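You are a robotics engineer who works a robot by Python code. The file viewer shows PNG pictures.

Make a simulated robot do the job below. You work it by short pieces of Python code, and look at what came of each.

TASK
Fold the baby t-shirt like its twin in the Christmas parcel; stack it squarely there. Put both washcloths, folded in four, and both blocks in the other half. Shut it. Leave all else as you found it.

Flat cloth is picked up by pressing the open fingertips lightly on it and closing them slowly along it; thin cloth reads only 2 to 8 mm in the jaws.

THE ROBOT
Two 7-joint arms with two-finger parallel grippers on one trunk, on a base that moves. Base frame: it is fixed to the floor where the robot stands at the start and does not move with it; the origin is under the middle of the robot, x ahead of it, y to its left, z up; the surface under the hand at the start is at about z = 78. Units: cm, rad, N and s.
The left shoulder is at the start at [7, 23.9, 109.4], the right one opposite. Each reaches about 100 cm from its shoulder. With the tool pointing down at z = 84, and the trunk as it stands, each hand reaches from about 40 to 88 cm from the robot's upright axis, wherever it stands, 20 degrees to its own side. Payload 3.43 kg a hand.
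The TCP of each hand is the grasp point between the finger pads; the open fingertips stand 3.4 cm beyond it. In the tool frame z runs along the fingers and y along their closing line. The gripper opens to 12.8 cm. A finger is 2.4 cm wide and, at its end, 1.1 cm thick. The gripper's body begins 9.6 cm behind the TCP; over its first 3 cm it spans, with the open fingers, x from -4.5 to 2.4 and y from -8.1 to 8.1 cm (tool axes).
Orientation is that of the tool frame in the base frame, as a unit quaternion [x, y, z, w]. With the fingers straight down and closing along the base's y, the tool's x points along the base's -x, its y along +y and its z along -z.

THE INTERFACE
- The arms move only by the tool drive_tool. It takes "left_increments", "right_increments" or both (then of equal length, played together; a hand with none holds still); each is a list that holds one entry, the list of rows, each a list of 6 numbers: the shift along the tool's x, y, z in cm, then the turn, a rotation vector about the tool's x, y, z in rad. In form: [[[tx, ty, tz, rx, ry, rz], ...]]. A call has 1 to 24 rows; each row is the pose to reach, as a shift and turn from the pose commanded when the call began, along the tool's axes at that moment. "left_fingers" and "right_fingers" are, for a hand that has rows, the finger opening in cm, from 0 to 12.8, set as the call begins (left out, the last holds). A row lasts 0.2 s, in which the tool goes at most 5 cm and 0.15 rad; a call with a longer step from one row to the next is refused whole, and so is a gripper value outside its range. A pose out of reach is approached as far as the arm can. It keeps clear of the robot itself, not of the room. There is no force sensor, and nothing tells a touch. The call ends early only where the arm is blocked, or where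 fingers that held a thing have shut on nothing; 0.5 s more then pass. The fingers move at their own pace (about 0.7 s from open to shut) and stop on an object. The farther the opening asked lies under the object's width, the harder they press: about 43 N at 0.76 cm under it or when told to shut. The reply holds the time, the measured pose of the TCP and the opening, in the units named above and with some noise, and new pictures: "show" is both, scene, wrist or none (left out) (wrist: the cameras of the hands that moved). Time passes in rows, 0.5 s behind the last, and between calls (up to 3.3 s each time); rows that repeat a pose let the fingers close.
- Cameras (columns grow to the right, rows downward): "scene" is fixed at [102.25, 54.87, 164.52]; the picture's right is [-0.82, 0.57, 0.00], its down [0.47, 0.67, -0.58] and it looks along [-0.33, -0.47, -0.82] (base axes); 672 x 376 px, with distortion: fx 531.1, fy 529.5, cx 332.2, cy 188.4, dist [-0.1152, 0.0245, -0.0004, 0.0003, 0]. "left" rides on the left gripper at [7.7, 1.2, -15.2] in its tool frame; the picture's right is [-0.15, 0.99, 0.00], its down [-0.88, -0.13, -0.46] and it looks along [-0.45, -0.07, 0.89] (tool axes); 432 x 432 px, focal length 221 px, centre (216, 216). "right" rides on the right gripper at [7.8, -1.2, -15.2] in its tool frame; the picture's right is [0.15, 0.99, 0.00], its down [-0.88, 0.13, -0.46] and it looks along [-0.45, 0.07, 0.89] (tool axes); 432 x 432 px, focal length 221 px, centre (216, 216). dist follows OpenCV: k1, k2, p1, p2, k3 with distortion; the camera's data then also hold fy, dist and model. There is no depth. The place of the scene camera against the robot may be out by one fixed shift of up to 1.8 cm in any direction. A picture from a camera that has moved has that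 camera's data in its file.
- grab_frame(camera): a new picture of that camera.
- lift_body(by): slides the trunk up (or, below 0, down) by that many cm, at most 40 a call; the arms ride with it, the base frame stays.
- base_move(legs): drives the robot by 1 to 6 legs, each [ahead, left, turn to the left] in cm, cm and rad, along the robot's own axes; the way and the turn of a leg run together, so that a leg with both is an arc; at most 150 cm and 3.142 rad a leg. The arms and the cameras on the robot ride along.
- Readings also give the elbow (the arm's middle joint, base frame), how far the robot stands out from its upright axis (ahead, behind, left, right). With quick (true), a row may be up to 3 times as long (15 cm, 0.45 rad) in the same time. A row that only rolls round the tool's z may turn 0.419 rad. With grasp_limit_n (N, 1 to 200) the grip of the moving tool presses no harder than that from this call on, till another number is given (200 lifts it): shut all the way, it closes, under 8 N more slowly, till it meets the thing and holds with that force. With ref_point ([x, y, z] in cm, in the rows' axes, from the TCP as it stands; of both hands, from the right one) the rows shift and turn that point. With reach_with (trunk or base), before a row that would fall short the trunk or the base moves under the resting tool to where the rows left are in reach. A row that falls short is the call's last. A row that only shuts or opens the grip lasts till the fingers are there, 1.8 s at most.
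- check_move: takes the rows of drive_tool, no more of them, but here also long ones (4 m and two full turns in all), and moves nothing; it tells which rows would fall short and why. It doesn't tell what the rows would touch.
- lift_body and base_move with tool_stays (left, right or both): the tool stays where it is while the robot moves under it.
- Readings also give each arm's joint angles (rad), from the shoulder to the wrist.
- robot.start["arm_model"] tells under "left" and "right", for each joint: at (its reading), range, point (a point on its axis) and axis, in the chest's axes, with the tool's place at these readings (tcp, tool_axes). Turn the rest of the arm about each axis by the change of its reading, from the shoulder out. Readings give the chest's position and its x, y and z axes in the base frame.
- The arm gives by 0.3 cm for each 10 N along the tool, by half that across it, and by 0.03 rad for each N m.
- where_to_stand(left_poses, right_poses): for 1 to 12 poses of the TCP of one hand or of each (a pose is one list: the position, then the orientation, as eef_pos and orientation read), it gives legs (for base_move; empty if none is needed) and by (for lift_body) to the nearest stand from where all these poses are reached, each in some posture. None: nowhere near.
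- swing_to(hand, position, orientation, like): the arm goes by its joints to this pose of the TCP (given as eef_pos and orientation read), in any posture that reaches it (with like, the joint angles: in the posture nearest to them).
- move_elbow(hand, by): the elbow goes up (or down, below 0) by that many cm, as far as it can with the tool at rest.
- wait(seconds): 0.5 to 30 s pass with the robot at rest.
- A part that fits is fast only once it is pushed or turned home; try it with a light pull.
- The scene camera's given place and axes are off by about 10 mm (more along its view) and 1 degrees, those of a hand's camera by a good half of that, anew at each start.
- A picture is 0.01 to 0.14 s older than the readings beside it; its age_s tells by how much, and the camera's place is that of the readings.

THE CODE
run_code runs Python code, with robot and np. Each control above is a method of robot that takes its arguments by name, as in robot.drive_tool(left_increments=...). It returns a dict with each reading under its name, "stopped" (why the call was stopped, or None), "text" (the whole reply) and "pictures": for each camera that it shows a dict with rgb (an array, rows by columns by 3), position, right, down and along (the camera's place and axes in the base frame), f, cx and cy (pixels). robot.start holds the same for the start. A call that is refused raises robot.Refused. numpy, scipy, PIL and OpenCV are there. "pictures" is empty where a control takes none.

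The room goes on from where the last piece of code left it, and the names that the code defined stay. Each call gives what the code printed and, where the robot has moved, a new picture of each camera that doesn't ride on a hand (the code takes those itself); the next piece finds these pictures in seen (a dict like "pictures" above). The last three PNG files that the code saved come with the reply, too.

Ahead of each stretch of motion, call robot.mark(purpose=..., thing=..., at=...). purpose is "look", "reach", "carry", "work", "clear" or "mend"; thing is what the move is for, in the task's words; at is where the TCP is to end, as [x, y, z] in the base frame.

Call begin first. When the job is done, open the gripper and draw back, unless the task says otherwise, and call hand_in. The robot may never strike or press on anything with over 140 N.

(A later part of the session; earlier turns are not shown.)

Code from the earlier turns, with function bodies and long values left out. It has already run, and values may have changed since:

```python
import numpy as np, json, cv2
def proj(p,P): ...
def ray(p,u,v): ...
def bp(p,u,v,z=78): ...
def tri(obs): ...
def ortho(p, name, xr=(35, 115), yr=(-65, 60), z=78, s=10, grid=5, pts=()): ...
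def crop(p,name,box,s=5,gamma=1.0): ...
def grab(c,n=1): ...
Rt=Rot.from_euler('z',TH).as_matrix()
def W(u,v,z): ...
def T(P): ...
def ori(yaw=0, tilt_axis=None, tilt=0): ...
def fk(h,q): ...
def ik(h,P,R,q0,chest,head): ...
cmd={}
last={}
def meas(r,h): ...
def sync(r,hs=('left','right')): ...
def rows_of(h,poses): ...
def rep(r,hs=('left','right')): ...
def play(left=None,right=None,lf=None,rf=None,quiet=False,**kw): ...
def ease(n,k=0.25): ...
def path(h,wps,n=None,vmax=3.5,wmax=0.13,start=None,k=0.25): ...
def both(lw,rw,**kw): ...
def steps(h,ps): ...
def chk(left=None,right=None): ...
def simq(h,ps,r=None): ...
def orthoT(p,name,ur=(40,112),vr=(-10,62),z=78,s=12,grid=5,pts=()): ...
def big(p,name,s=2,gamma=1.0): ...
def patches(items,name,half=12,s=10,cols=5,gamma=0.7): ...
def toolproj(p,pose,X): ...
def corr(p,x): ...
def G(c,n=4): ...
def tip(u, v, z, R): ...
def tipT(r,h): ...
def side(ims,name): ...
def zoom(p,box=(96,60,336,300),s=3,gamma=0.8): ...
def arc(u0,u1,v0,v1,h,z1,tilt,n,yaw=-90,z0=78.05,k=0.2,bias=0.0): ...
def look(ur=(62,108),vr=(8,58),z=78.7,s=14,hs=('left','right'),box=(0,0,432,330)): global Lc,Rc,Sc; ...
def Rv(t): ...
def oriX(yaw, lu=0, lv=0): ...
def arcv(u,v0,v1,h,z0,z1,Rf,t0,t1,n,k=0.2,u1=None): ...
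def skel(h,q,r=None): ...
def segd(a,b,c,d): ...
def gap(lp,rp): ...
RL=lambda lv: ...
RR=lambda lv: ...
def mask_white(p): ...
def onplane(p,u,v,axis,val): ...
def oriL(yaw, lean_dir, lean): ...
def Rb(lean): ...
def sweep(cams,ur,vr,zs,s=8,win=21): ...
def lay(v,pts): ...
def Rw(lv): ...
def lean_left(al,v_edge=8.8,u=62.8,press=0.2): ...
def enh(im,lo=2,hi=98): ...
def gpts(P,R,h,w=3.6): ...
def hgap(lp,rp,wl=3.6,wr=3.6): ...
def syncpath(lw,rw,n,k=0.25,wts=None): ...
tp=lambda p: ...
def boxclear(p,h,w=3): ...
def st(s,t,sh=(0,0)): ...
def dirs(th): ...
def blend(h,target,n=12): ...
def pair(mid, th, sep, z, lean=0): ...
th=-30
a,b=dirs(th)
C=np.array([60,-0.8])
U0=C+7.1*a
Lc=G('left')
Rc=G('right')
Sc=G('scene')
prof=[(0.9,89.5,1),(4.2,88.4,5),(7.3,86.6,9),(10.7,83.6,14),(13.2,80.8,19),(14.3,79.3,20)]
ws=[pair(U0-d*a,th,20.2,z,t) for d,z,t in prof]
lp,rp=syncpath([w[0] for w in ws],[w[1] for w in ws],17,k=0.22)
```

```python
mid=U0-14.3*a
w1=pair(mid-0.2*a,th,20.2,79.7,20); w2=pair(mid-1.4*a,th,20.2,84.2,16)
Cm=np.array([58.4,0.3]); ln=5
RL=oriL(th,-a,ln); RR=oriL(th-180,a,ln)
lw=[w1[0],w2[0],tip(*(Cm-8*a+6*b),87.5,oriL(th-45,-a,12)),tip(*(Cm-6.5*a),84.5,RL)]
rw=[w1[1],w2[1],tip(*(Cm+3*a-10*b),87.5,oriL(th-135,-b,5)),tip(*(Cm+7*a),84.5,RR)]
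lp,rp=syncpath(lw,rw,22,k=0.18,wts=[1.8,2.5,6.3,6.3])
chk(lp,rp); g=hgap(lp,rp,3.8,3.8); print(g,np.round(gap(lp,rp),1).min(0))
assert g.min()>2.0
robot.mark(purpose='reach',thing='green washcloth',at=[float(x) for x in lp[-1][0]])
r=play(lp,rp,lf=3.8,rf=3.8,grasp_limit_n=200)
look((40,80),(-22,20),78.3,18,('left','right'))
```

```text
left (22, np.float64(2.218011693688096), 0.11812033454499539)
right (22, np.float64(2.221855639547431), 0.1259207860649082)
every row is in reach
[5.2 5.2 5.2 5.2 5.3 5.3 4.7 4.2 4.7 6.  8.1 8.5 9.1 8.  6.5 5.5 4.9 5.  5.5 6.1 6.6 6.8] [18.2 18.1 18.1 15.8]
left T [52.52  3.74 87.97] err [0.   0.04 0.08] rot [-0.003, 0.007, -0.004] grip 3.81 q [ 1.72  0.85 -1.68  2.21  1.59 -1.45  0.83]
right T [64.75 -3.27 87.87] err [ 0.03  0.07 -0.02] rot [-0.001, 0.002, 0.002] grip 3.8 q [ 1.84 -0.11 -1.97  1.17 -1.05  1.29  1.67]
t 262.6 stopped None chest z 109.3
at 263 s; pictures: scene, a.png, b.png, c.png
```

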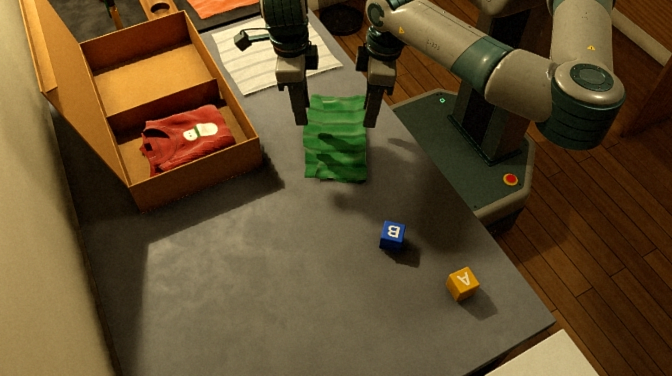

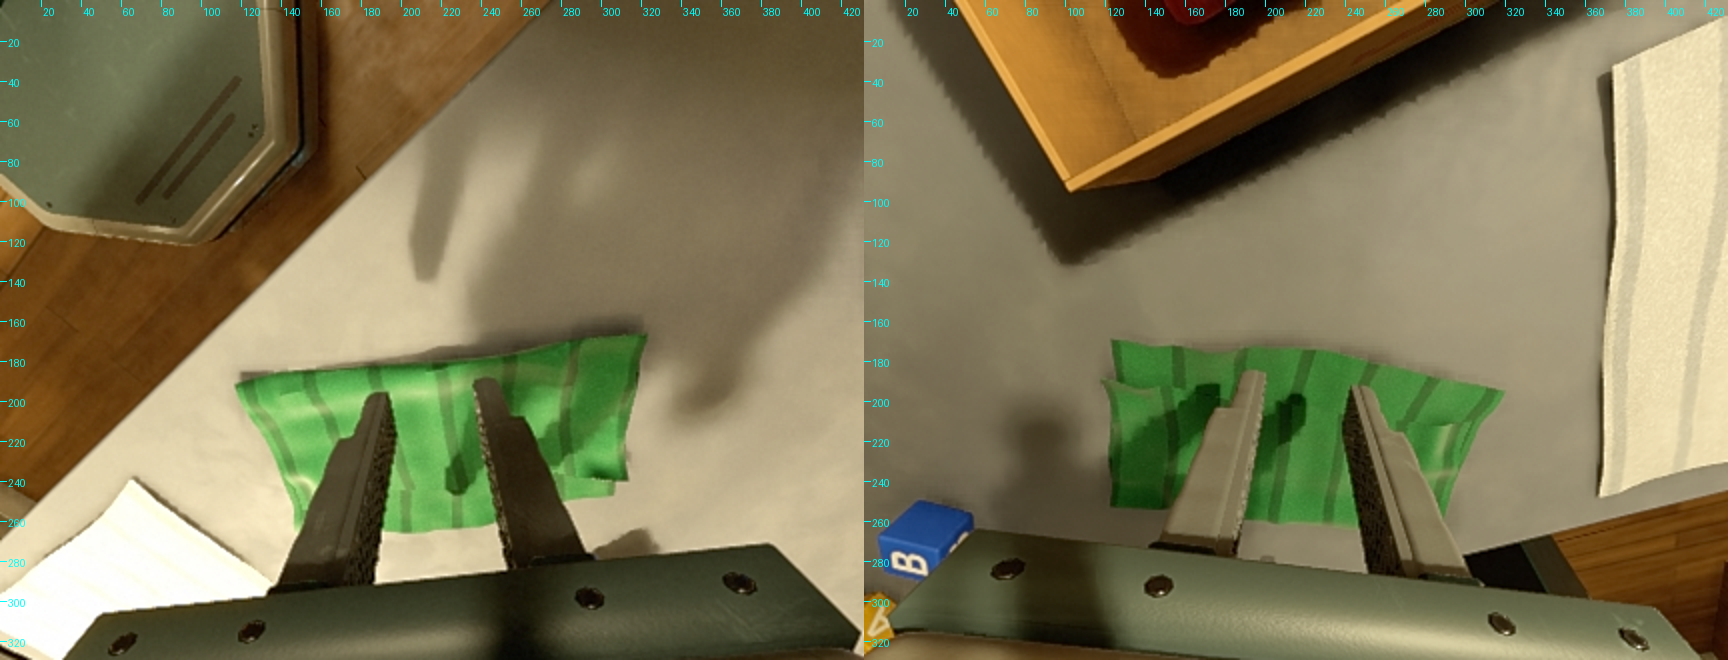

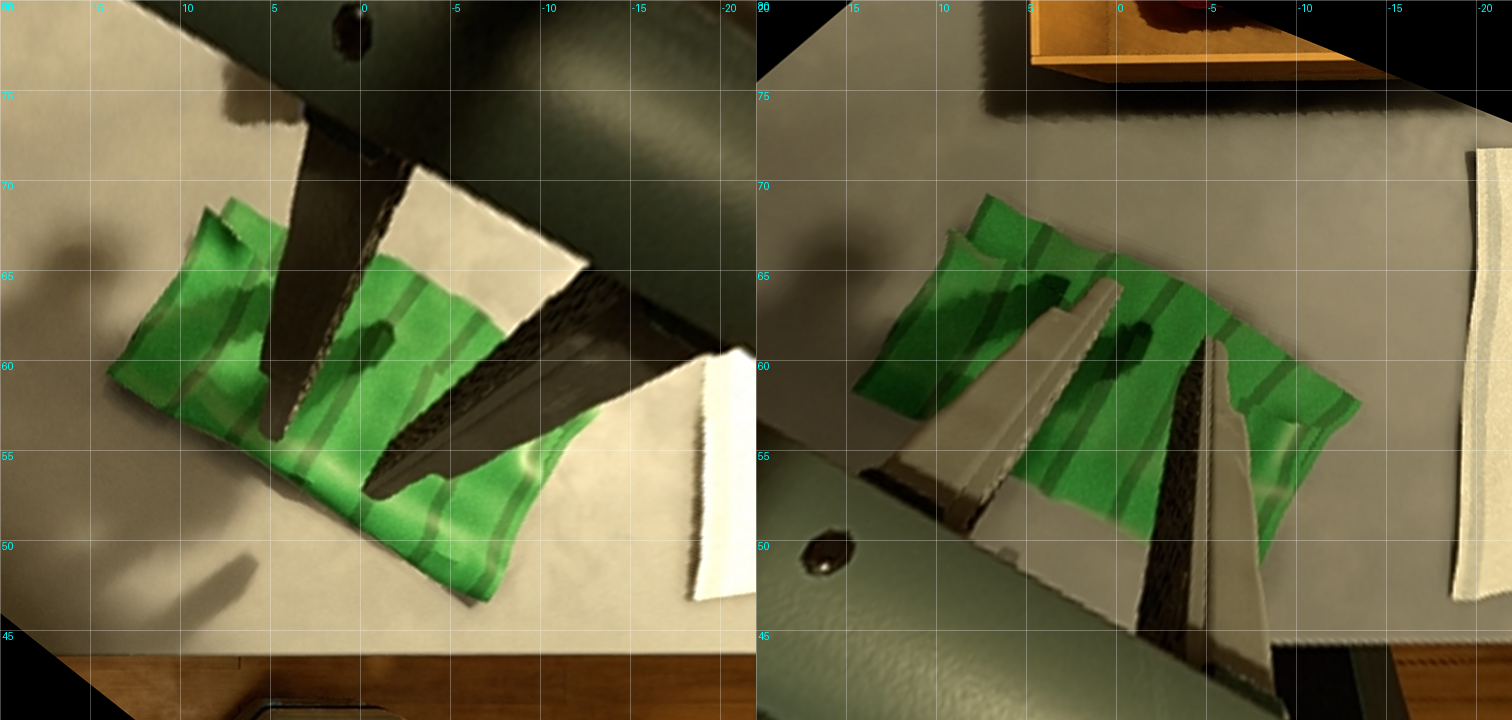

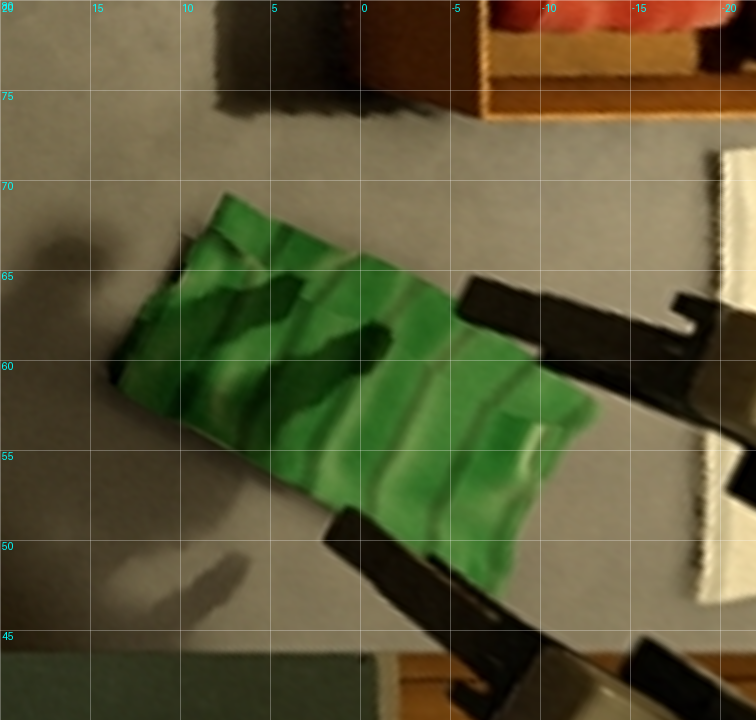

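```python
Rc=G('right',8);Lc=G('left',8)
def orthoS(p,Cn,th,name=None,ar=(-10,10),br=(-15,15),z=78.3,s=30,gamma=0.8):
    a,b=dirs(th); M=np.array([[a[0],a[1],0],[b[0],b[1],0],[0,0,1]])
    q=dict(p); q['position']=M@(T(p['position'])-np.r_[Cn,0])
    for k in ('right','down','along'): q[k]=M@(Rt.T@np.array(p[k]))
    q['rgb']=(255*(p['rgb']/255.)**gamma).astype(np.uint8)
    return ortho(q,name,xr=ar,yr=br,z=z,s=s,grid=2,pts=())
side([orthoS(c,Cm,th,s=29) for c in (Lc,Rc)],'a.png')
orthoS(Sc,Cm,th,'b.png')
```

```text
at 263 s; pictures: a.png, b.png
```

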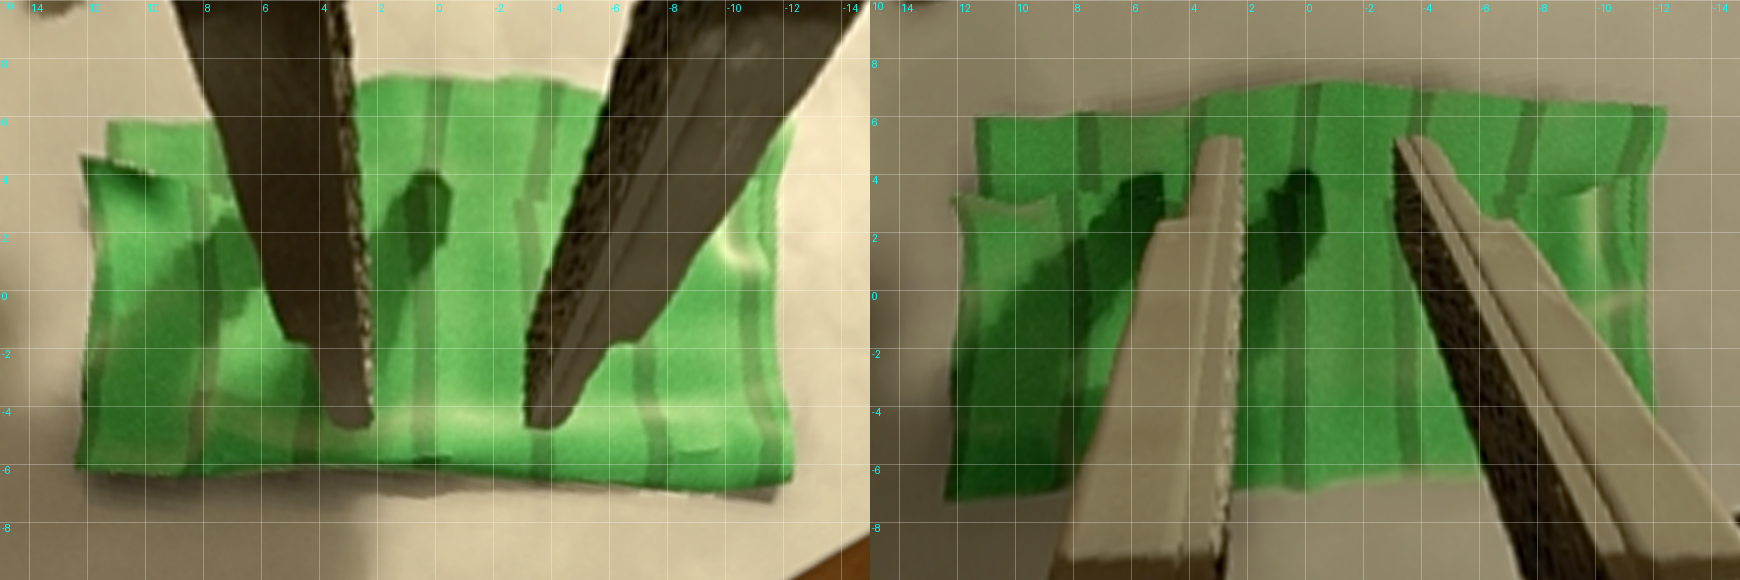

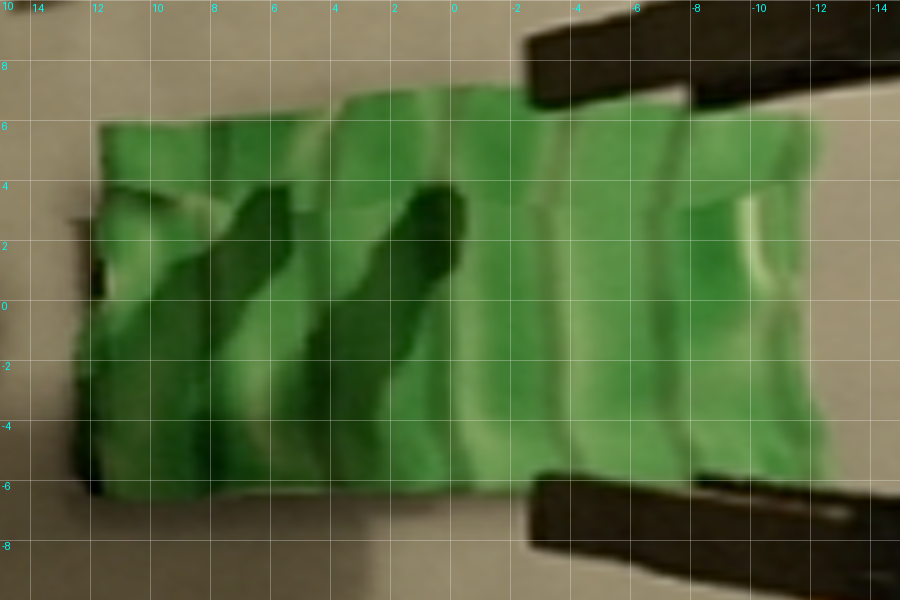

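```python
def sp(x,y=0): return Cm+x*a+y*b
rw=[tip(*sp(2.5),81.3,RR),tip(*sp(1.3),79.2,RR),tip(*sp(1.25),78.24,RR)]
lw=[tip(*sp(-9.5),84.5,RL),tip(*sp(-10.2),84.5,RL),tip(*sp(-10.2),84.5,RL)]
lp1,rp1=syncpath(lw,rw,9,k=0.25,wts=[5,2.6,1.6])
rp2=path('right',[tip(*sp(3.55),78.24,RR)],n=6,start=rp1[-1]); lp2=path('left',[tip(*sp(-8.5),83.5,RL)],n=6,start=lp1[-1])
lp=lp1+lp2; rp=rp1+rp2
chk(lp,rp); g=hgap(lp,rp,3.8,8); print(g,np.round(gap(lp,rp),1).min(0))
assert g.min()>2.0
robot.mark(purpose='work',thing='green washcloth',at=[float(x) for x in rp[-1][0]])
r=play(lp,rp,rf=8)
Rc=G('right',6);Lc=G('left',6);Sc=G('scene',6)
side([orthoS(c,Cm,th,s=29) for c in (Lc,Rc)],'a.png'); orthoS(Sc,Cm,th,'b.png')
```

```text
left (15, np.float64(0.8889527253409102), 1.0004872611849855e-16)
right (15, np.float64(1.5569739579464004), 1.612932307524935e-16)
every row is in reach
[6.7 6.4 6.1 5.8 5.5 5.3 5.3 5.3 5.3 5.3 5.4 5.5 5.7 5.8 5.8] [17.  17.  15.6 14.2]
left T [50.77  4.72 86.94] err [-0.01  0.02  0.05] rot [-0.003, 0.008, 0.004] grip 3.81 q [ 1.7   0.89 -1.68  2.27  1.56 -1.45  0.85]
right T [61.78 -1.59 81.68] err [0.05 0.03 0.05] rot [-0.003, 0.002, 0.002] grip 7.97 q [ 1.78 -0.14 -2.02  1.24 -1.11  1.18  1.76]
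t 266.1 stopped None chest z 109.3
at 266 s; pictures: scene, a.png, b.png
```

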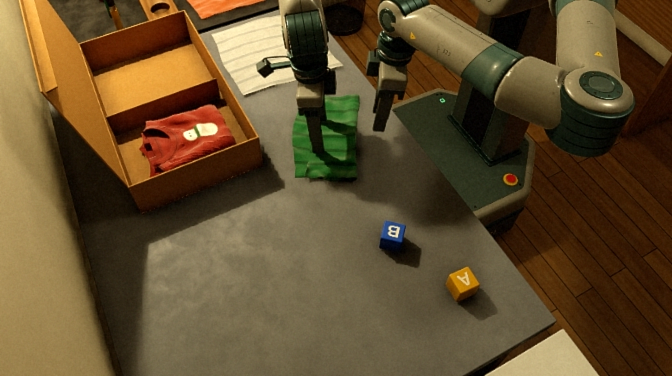

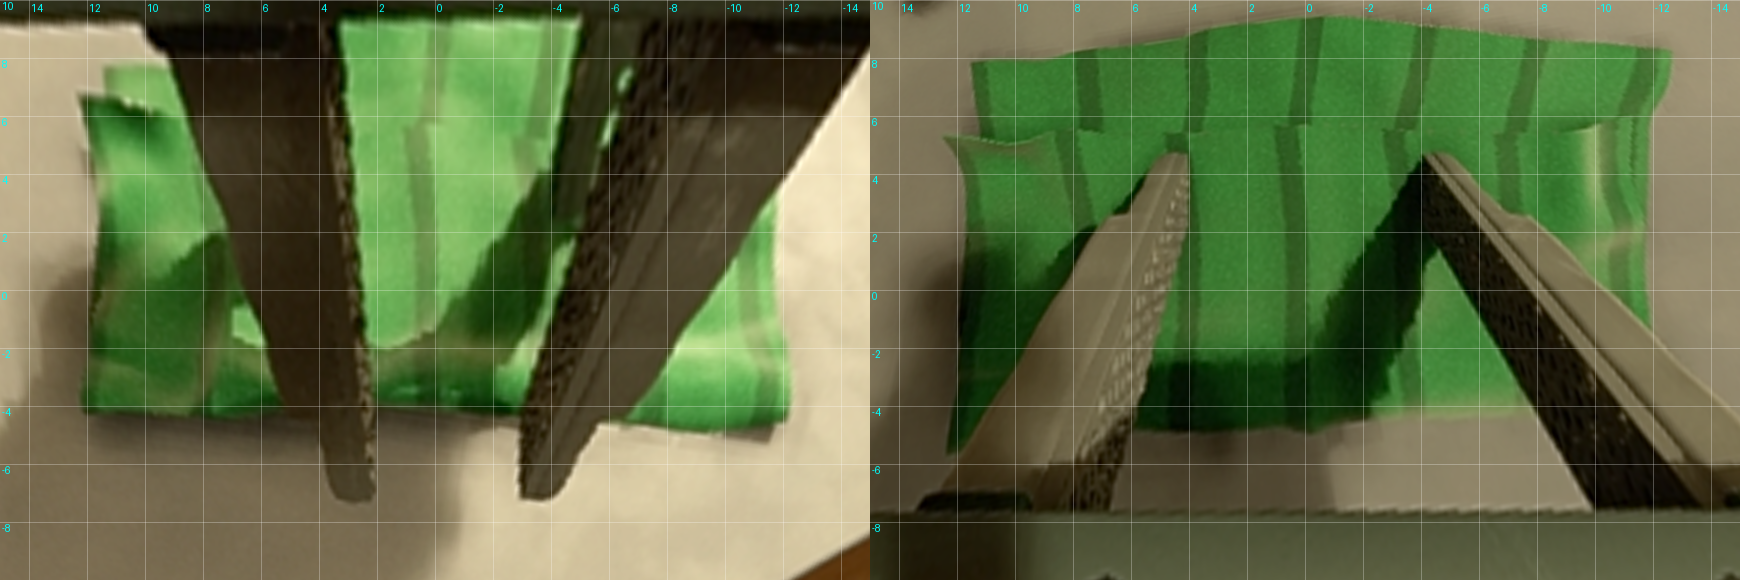

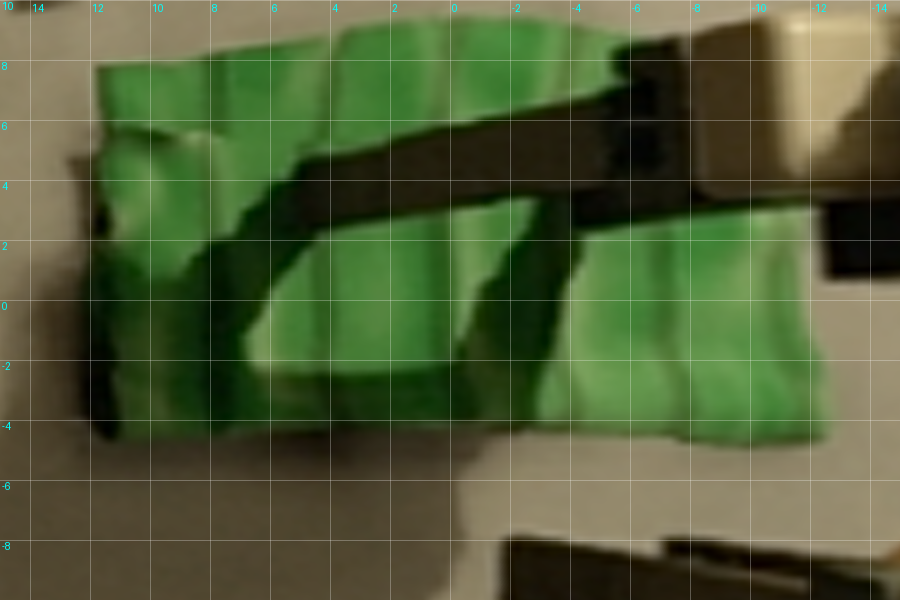

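```python
for ln in (1,2,3):
    RL2=oriL(th,-a,ln); RR2=oriL(th-180,a,ln)
    dz=1.2*np.sin(np.radians(ln))*0.7
    lw=[tip(*sp(-6.5,-0.2),82.2,RL),tip(*sp(-3.9,-0.4),80.2,RL2),tip(*sp(-3.6,-0.4),78.03+dz,RL2)]
    rw=[tip(*sp(4.3,-0.1),79.8,RR),tip(*sp(8.0,-0.8),79.8,RR2),tip(*sp(8.1,-0.8),77.97+dz,RR2)]
    lp,rp=syncpath(lw,rw,11,k=0.25,wts=[2,3.6,2.4])
    chk(lp,rp); print(ln,hgap(lp,rp,3.8,5),np.round(gap(lp,rp),1).min(0))
```

```text
left (11, np.float64(1.075520387415332), 0.01880489429758201)
right (11, np.float64(1.2224573591034453), 0.018804894297582007)
every row is in reach
1 [5.6 5.1 4.5 3.9 3.7 3.7 3.5 3.3 3.2 3.2 3.2] [12.7 12.7 12.7 12.2]
left (11, np.float64(1.0614612518195536), 0.014103670723186506)
right (11, np.float64(1.2444924634681298), 0.014103670723186499)
every row is in reach
2 [5.6 5.1 4.5 4.  3.9 4.  3.9 3.7 3.7 3.6 3.6] [13.6 13.6 13.6 12.6]
left (11, np.float64(1.0529504003689851), 0.009402447148790998)
right (11, np.float64(1.2665447954414217), 0.009402447148791002)
every row is in reach
3 [5.6 5.1 4.5 4.1 4.1 4.3 4.4 4.2 4.1 4.1 4.1] [14.5 14.5 14.5 13. ]
at 266 s; pictures: scene
```

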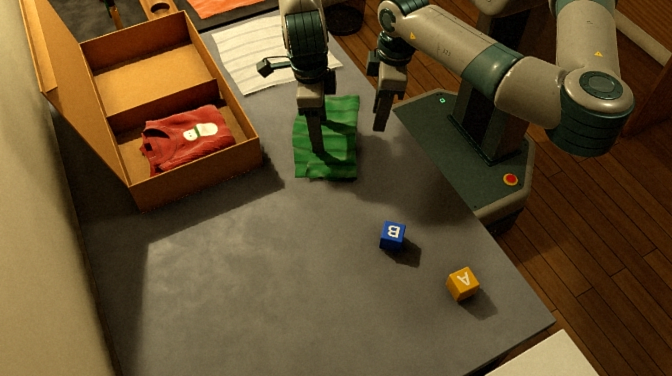

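```python
ln=1.7; RL2=oriL(th,-a,ln); RR2=oriL(th-180,a,ln); dz=0.02
lp,rp=syncpath([tip(*sp(-7,-0.1),82.8,RL),tip(*sp(-4.2,-0.4),81,RL2)],[tip(*sp(4.0,-0.1),79.6,RR),tip(*sp(7.8,-0.8),80.3,RR2)],6,wts=[2,3.6])
robot.mark(purpose='reach',thing='green washcloth',at=[float(x) for x in tip(*sp(8.1,-0.8),78,RR2)[0]])
r=play(lp,rp,quiet=True)
lp,rp=syncpath([tip(*sp(-3.6,-0.4),78.03+dz,RL2)],[tip(*sp(8.1,-0.8),77.97+dz,RR2)],6)
r=play(lp,rp,rf=3.8)
Rc=G('right',6);Lc=G('left',6);Sc=G('scene',6)
side([orthoS(c,Cm,th,s=29,ar=(-8,12)) for c in (Lc,Rc)],'a.png'); orthoS(Sc,Cm,th,'b.png',ar=(-8,12))
```

```text
left T [55.01  1.8  81.55] err [ 0.02 -0.01  0.1 ] rot [-0.003, 0.009, 0.003] grip 3.81 q [ 1.61  0.76 -1.74  2.08  1.51 -1.41  0.81]
right T [65.11 -4.43 81.56] err [0.01 0.07 0.17] rot [-0.001, 0.0, 0.003] grip 3.81 q [ 1.78 -0.12 -2.05  1.22 -1.15  1.19  1.72]
t 269.5 stopped None chest z 109.34
at 270 s; pictures: scene, a.png, b.png
```

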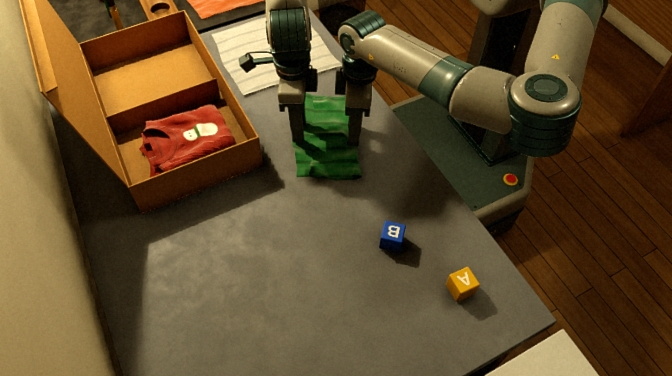

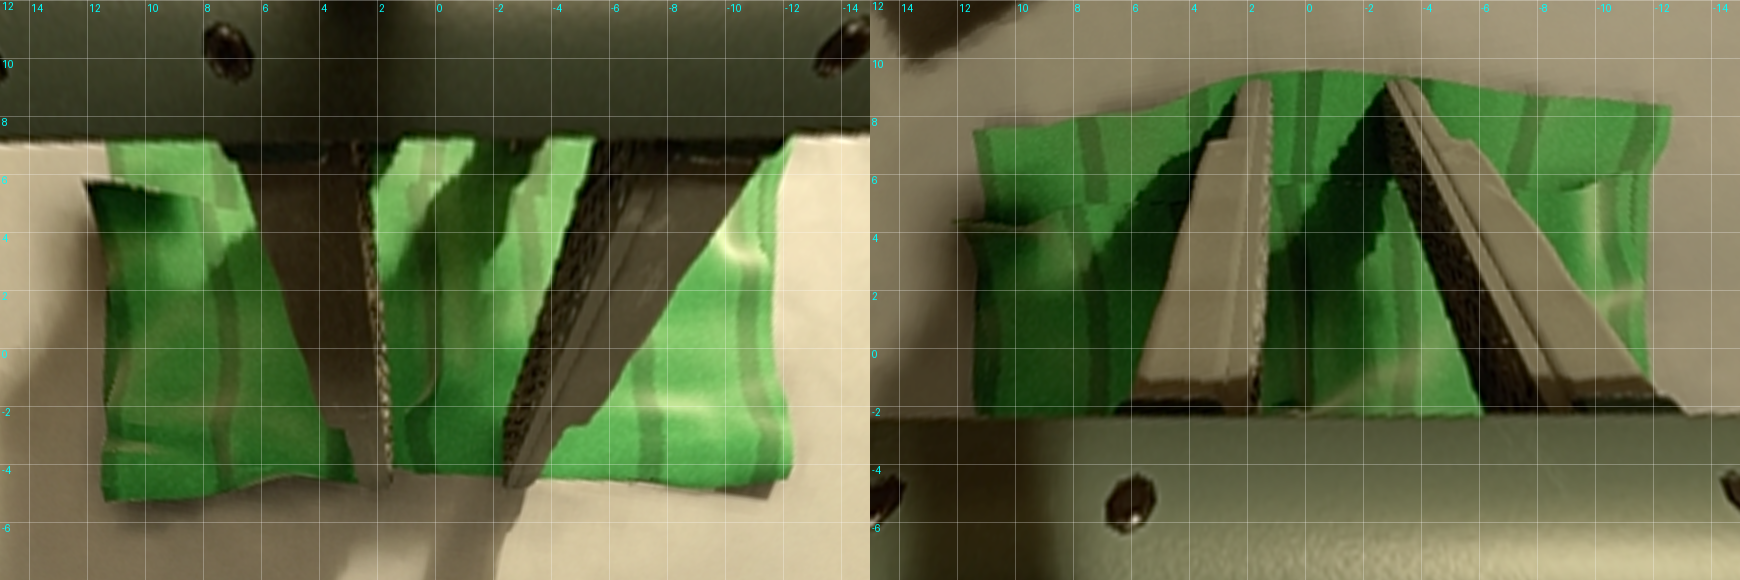

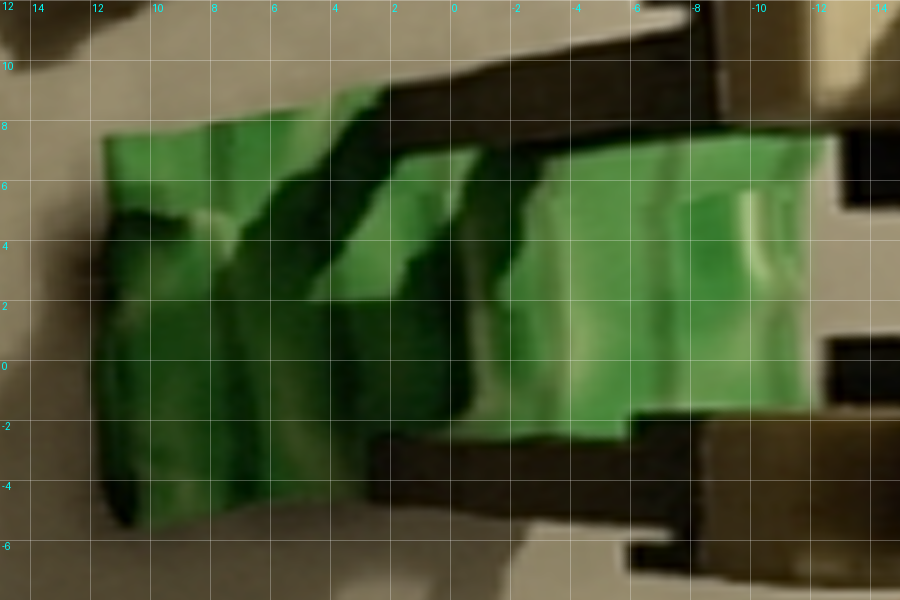

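```python
pl=tip(*sp(-3.6,-0.4),78.0,RL2)
robot.mark(purpose='reach',thing='green washcloth',at=[float(x) for x in pl[0]])
r=play([pl]*8,[cmd['right']]*8,lf=0,rf=0,grasp_limit_n=7)
Rc=G('right',6);Lc=G('left',6);Sc=G('scene',6)
side([zoom(c,(70,130,370,300),3,0.7) for c in (Lc,Rc)],'a.png'); zoom(Sc,(280,85,380,190),8,0.6).save('b.png')
```

```text
left T [54.99  1.81 81.55] err [-0.01  0.    0.15] rot [-0.003, 0.001, 0.003] grip 0.73 q [ 1.61  0.76 -1.74  2.09  1.5  -1.41  0.81]
right T [65.13 -4.44 81.55] err [0.02 0.06 0.16] rot [-0.001, -0.006, -0.003] grip 0.22 q [ 1.78 -0.12 -2.05  1.22 -1.16  1.18  1.73]
t 273.5 stopped None chest z 109.33
at 274 s; pictures: scene, a.png, b.png
```

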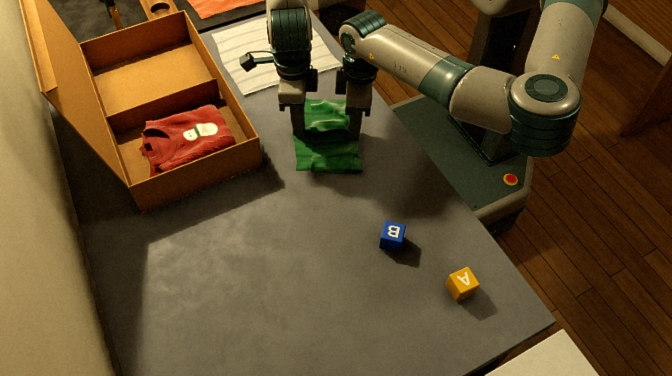

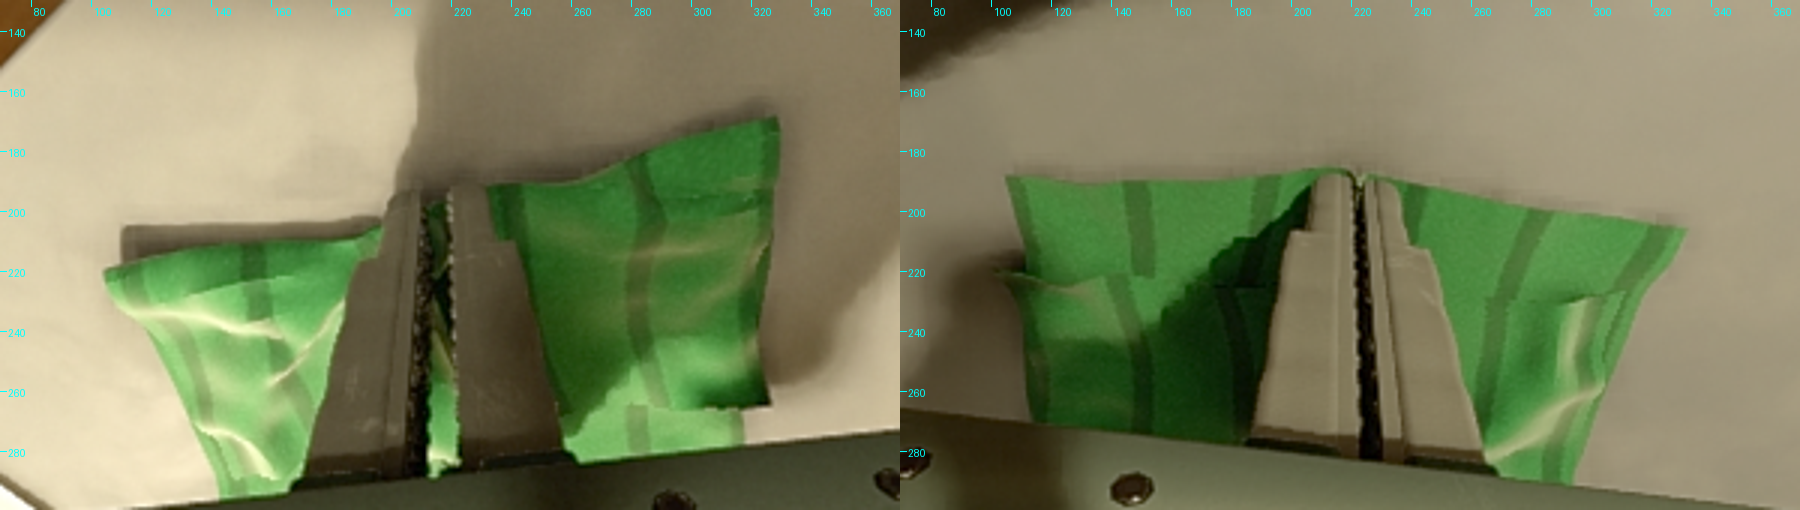

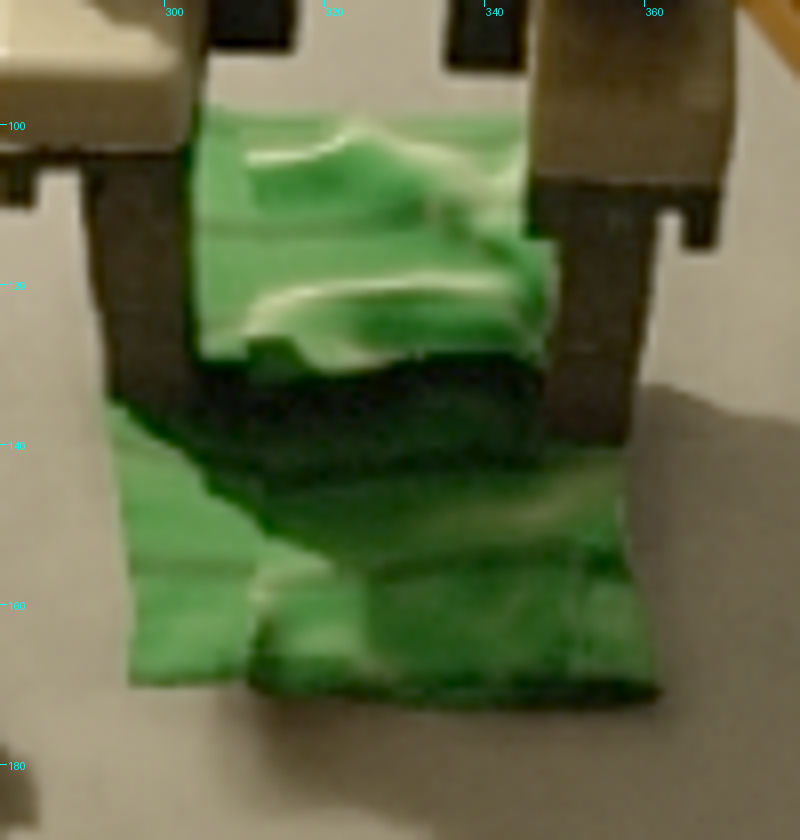

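```python
def pair2(mid,th,sep,z,lean=0,out=3):
    # left hand at -a, right hand at +a, closing along b; lean>0: tops toward -b
    a,b=dirs(th); mid=np.array(mid,float); res=[]
    for sg,yaw in ((-1,th),(1,th-180)):
        d=sg*a*np.sin(np.radians(out))-b*np.sin(np.radians(lean)); L=np.degrees(np.arcsin(np.linalg.norm(d)))
        res.append(tip(*(mid+sg*a*sep/2),z,oriL(yaw,d,L)))
    return res
M0=sp(2.25,-0.6); print(M0)
ws=[pair2(M0,-30,11.7,81,0,2.2),pair2(M0+[0.5,-1.5],-36,11.8,90,0,3.5),pair2((63.5,-9),-58,11.8,98,3,4),pair2((68,-18),-82,11.8,101,6,4)]
lp,rp=syncpath([w[0] for w in ws],[w[1] for w in ws],19,k=0.22,wts=[3.5,8.5,11,10.5])
chk(lp,rp); print(hgap(lp,rp,.7,.2),np.round(gap(lp,rp),1).min(0))
def fakeat(u,v,hd_deg,ql,qr,z=109.3):
    f=dict(last['r']); hd=np.radians(hd_deg-7); p=W(u,v,z)
    f['robot x, y, heading']=[p[0],p[1],hd]; f['chest position']=list(p+np.array([0.3,0.45,0])); f['left_joint angles']=ql; f['right_joint angles']=qr; return f
fk_=fakeat(16.5,-17.6,-8,simq('left',lp)[-1][:7],simq('right',rp)[-1][:7])
prof=[(82,101,6),(91,97,11),(96.8,91.3,13),(96.2,89.1,13),(93.2,88.0,14),(90.2,86.2,15),(87,83.4,17),(84.6,80.9,19),(83.6,79.8,20)]
wb=[pair2((u,-31.8),-90,11.8,z,t,4) for u,z,t in prof]
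print(np.round(simq('left',[w[0] for w in wb],fk_),2)); print(np.round(simq('right',[w[1] for w in wb],fk_),2))
def lidclear(p,h,w=1):
    g=np.array([T(x) for x in gpts(*p,h,w)])
    d=[]
    for A,B in (((101.4,78),(101.4,87)),((101.5,87),(106.4,112.8)),((106.3,112.1),(104.1,112.4)),((75.9,78),(75.9,87))):
        A=np.array(A);B=np.array(B);q=g[:,[0,2]]; t=np.clip((q-A)@(B-A)/((B-A)@(B-A)),0,1); d.append(np.linalg.norm(q-A-t[:,None]*(B-A),axis=1).min())
    return np.round(d,1)
for w in wb: print(lidclear(w[0],'left',3.6),lidclear(w[1],'right',3.6))
print(T(bp(Sc,118,28,78)),T(bp(Sc,158,10,80)))
```

```text
[60.05 -1.34]
left (19, np.float64(2.577514353049915), 0.0904784842682893)
right (19, np.float64(2.6337596504976335), 0.09125868737892077)
every row is in reach
[3.5 3.6 3.7 3.7 3.9 4.1 4.3 4.5 4.5 4.5 4.5 4.6 4.6 4.6 4.6 4.6 4.6 4.6 4.6] [13.3 13.3 13.3 12.5]
[[ 1.85  0.25 -1.52  1.4   1.74 -1.64 -0.27  0.  ]
 [ 1.79  0.19 -1.58  1.16  1.62 -1.54 -0.46  0.  ]
 [ 1.71  0.13 -1.62  0.95  1.56 -1.44 -0.6   0.  ]
 [ 1.68  0.14 -1.63  1.    1.54 -1.41 -0.56  0.  ]
 [ 1.68  0.2  -1.65  1.19  1.5  -1.39 -0.43  0.  ]
 [ 1.67  0.24 -1.67  1.35  1.46 -1.37 -0.3   0.  ]
 [ 1.64  0.28 -1.7   1.52  1.37 -1.35 -0.15  0.  ]
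 [ 1.62  0.29 -1.73  1.63  1.28 -1.33 -0.03  0.  ]
 [ 1.61  0.3  -1.74  1.68  1.24 -1.33  0.02  0.  ]]
[[ 2.18  0.37 -2.1   1.44 -0.99  1.29  2.29  0.  ]
 [ 2.04  0.27 -2.11  1.17 -1.04  1.22  2.17  0.  ]
 [ 1.89  0.18 -2.11  0.93 -1.07  1.17  2.06  0.  ]
 [ 1.88  0.2  -2.13  0.99 -1.09  1.13  2.09  0.  ]
 [ 1.93  0.26 -2.17  1.2  -1.14  1.03  2.22  0.  ]
 [ 1.96  0.31 -2.21  1.38 -1.21  0.94  2.34  0.  ]
 [ 1.98  0.35 -2.27  1.56 -1.34  0.83  2.52  0.  ]
 [ 1.99  0.37 -2.32  1.69 -1.5   0.74  2.69  0.  ]
 [ 1.99  0.37 -2.35  1.74 -1.58  0.71  2.78  0.  ]]
[21.5 17.7 15.5 13.8] [21.5 17.7 15.5 13.8]
[12.7  9.   7.7 15. ] [12.7  9.   7.7 15. ]
[ 5.1  2.3  3.7 17.9] [ 5.1  2.3  3.7 17.9]
[ 3.4  2.5  5.  15.9] [ 3.4  2.5  5.  15.9]
[ 5.2  5.2  8.5 13.1] [ 5.2  5.2  8.5 13.1]
[ 7.9  8.  12.3 10. ] [ 7.9  8.  12.3 10. ]
[11.1 11.5 17.   6.2] [11.1 11.5 17.   6.2]
[13.6 14.6 20.9  2.8] [13.6 14.6 20.9  2.8]
[14.6 15.9 22.6  1.4] [14.6 15.9 22.6  1.4]
[ 91.72 -59.13  78.  ] [ 80.44 -58.66  80.  ]
at 274 s; pictures: scene
```

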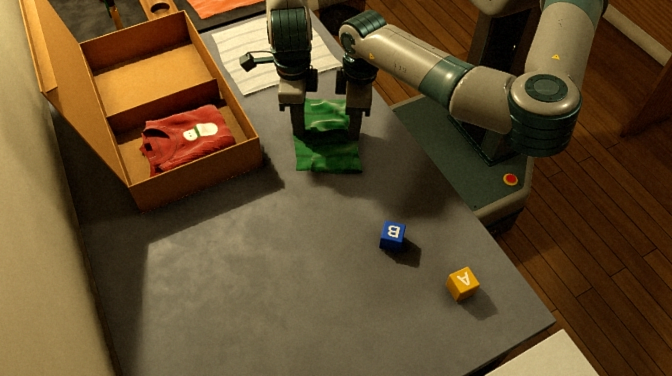

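```python
robot.mark(purpose='carry',thing='green washcloth',at=[float(x) for x in lp[-1][0]])
r=play(lp,rp,lf=0,rf=0,grasp_limit_n=20)
Rc=G('right',2);Lc=G('left',2);Sc=G('scene',2)
side([zoom(c,(0,0,432,330),2) for c in (Lc,Rc)],'a.png'); zoom(Sc,(170,0,330,130),6,0.7).save('b.png')
```

```text
left T [ 66.93 -12.   104.44] err [ 0.14 -0.03  0.07] rot [-0.002, 0.003, 0.002] grip 0.51 q [ 1.86  0.37 -1.51  1.54  1.75 -1.65 -0.24]
right T [ 68.53 -24.18 104.39] err [ 0.03 -0.05  0.02] rot [-0.001, -0.002, -0.002] grip 0.2 q [ 2.2   0.31 -2.09  1.49 -0.97  1.25  2.39]
t 277.9 stopped None chest z 109.36
at 278 s; pictures: scene, a.png, b.png
```

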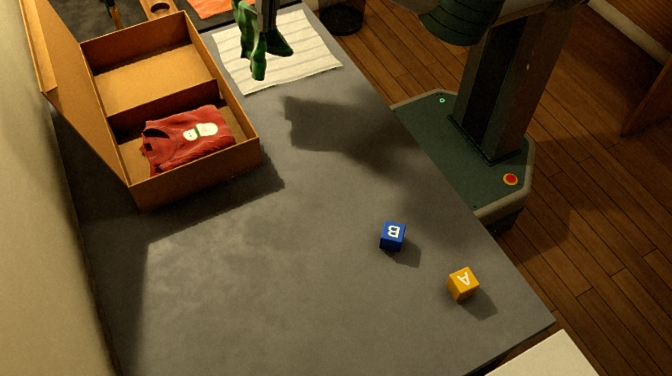

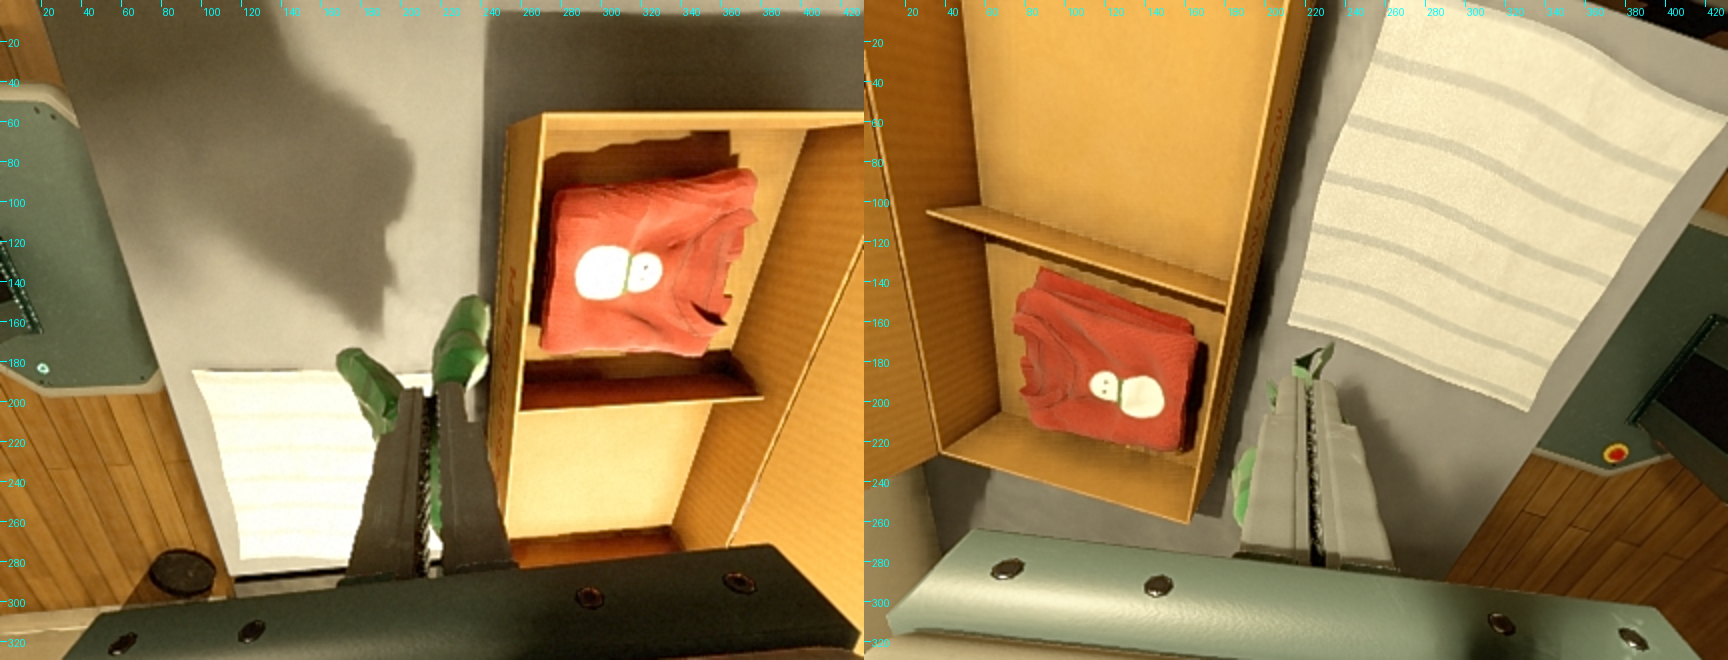

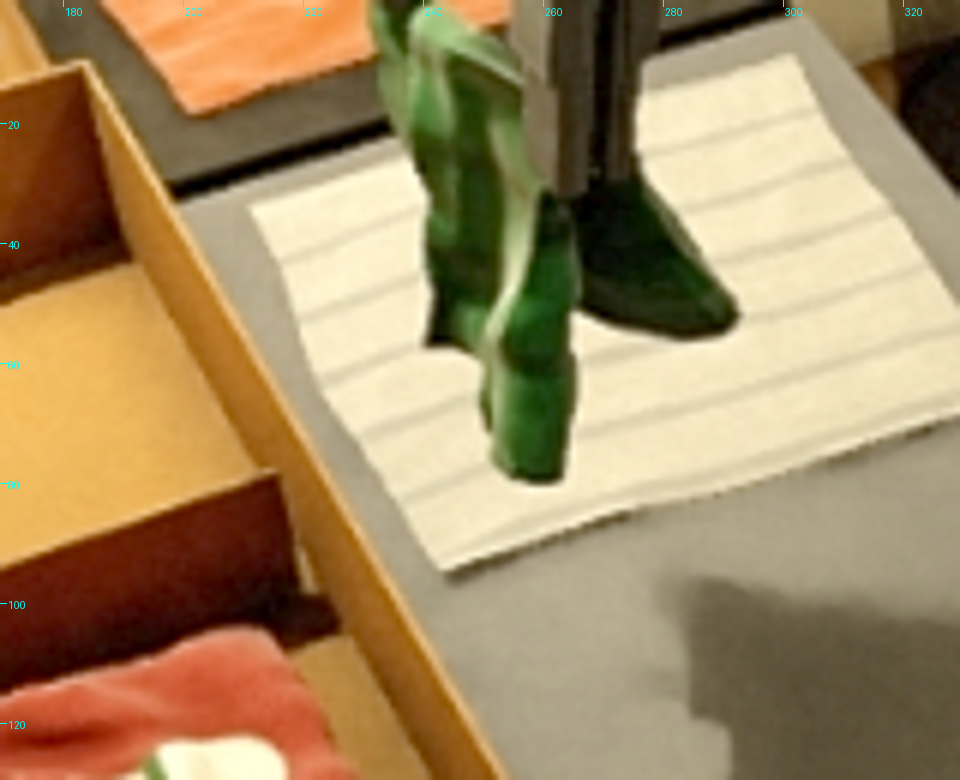

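```python
Rc=G('right',6);Lc=G('left',6);Sc=G('scene',6)
side([zoom(Lc,(150,135,270,275),6,0.7),zoom(Rc,(160,150,280,290),6,0.7)],'a.png'); zoom(Sc,(220,0,310,90),10,0.55).save('b.png')
print(tipT(last['r'],'left'),tipT(last['r'],'right'))
for nm,p,q in (('near',(172,174),(290,53)),('far',(235,147),(259,79))):
    X,e=tri([(Lc,*p),(Sc,*q)]); print(nm,T(X),e)
```

```text
[ 67.31 -12.19 101.07] [ 68.85 -23.9  101.02]
near [ 62.66 -11.98  93.2 ] [array([0.2, 0.1]), array([ 0.2, -0. ])]
far [70.67 -9.32 91.61] [array([0.4, 0.4]), array([0.3, 0.1])]
at 278 s; pictures: a.png, b.png
```

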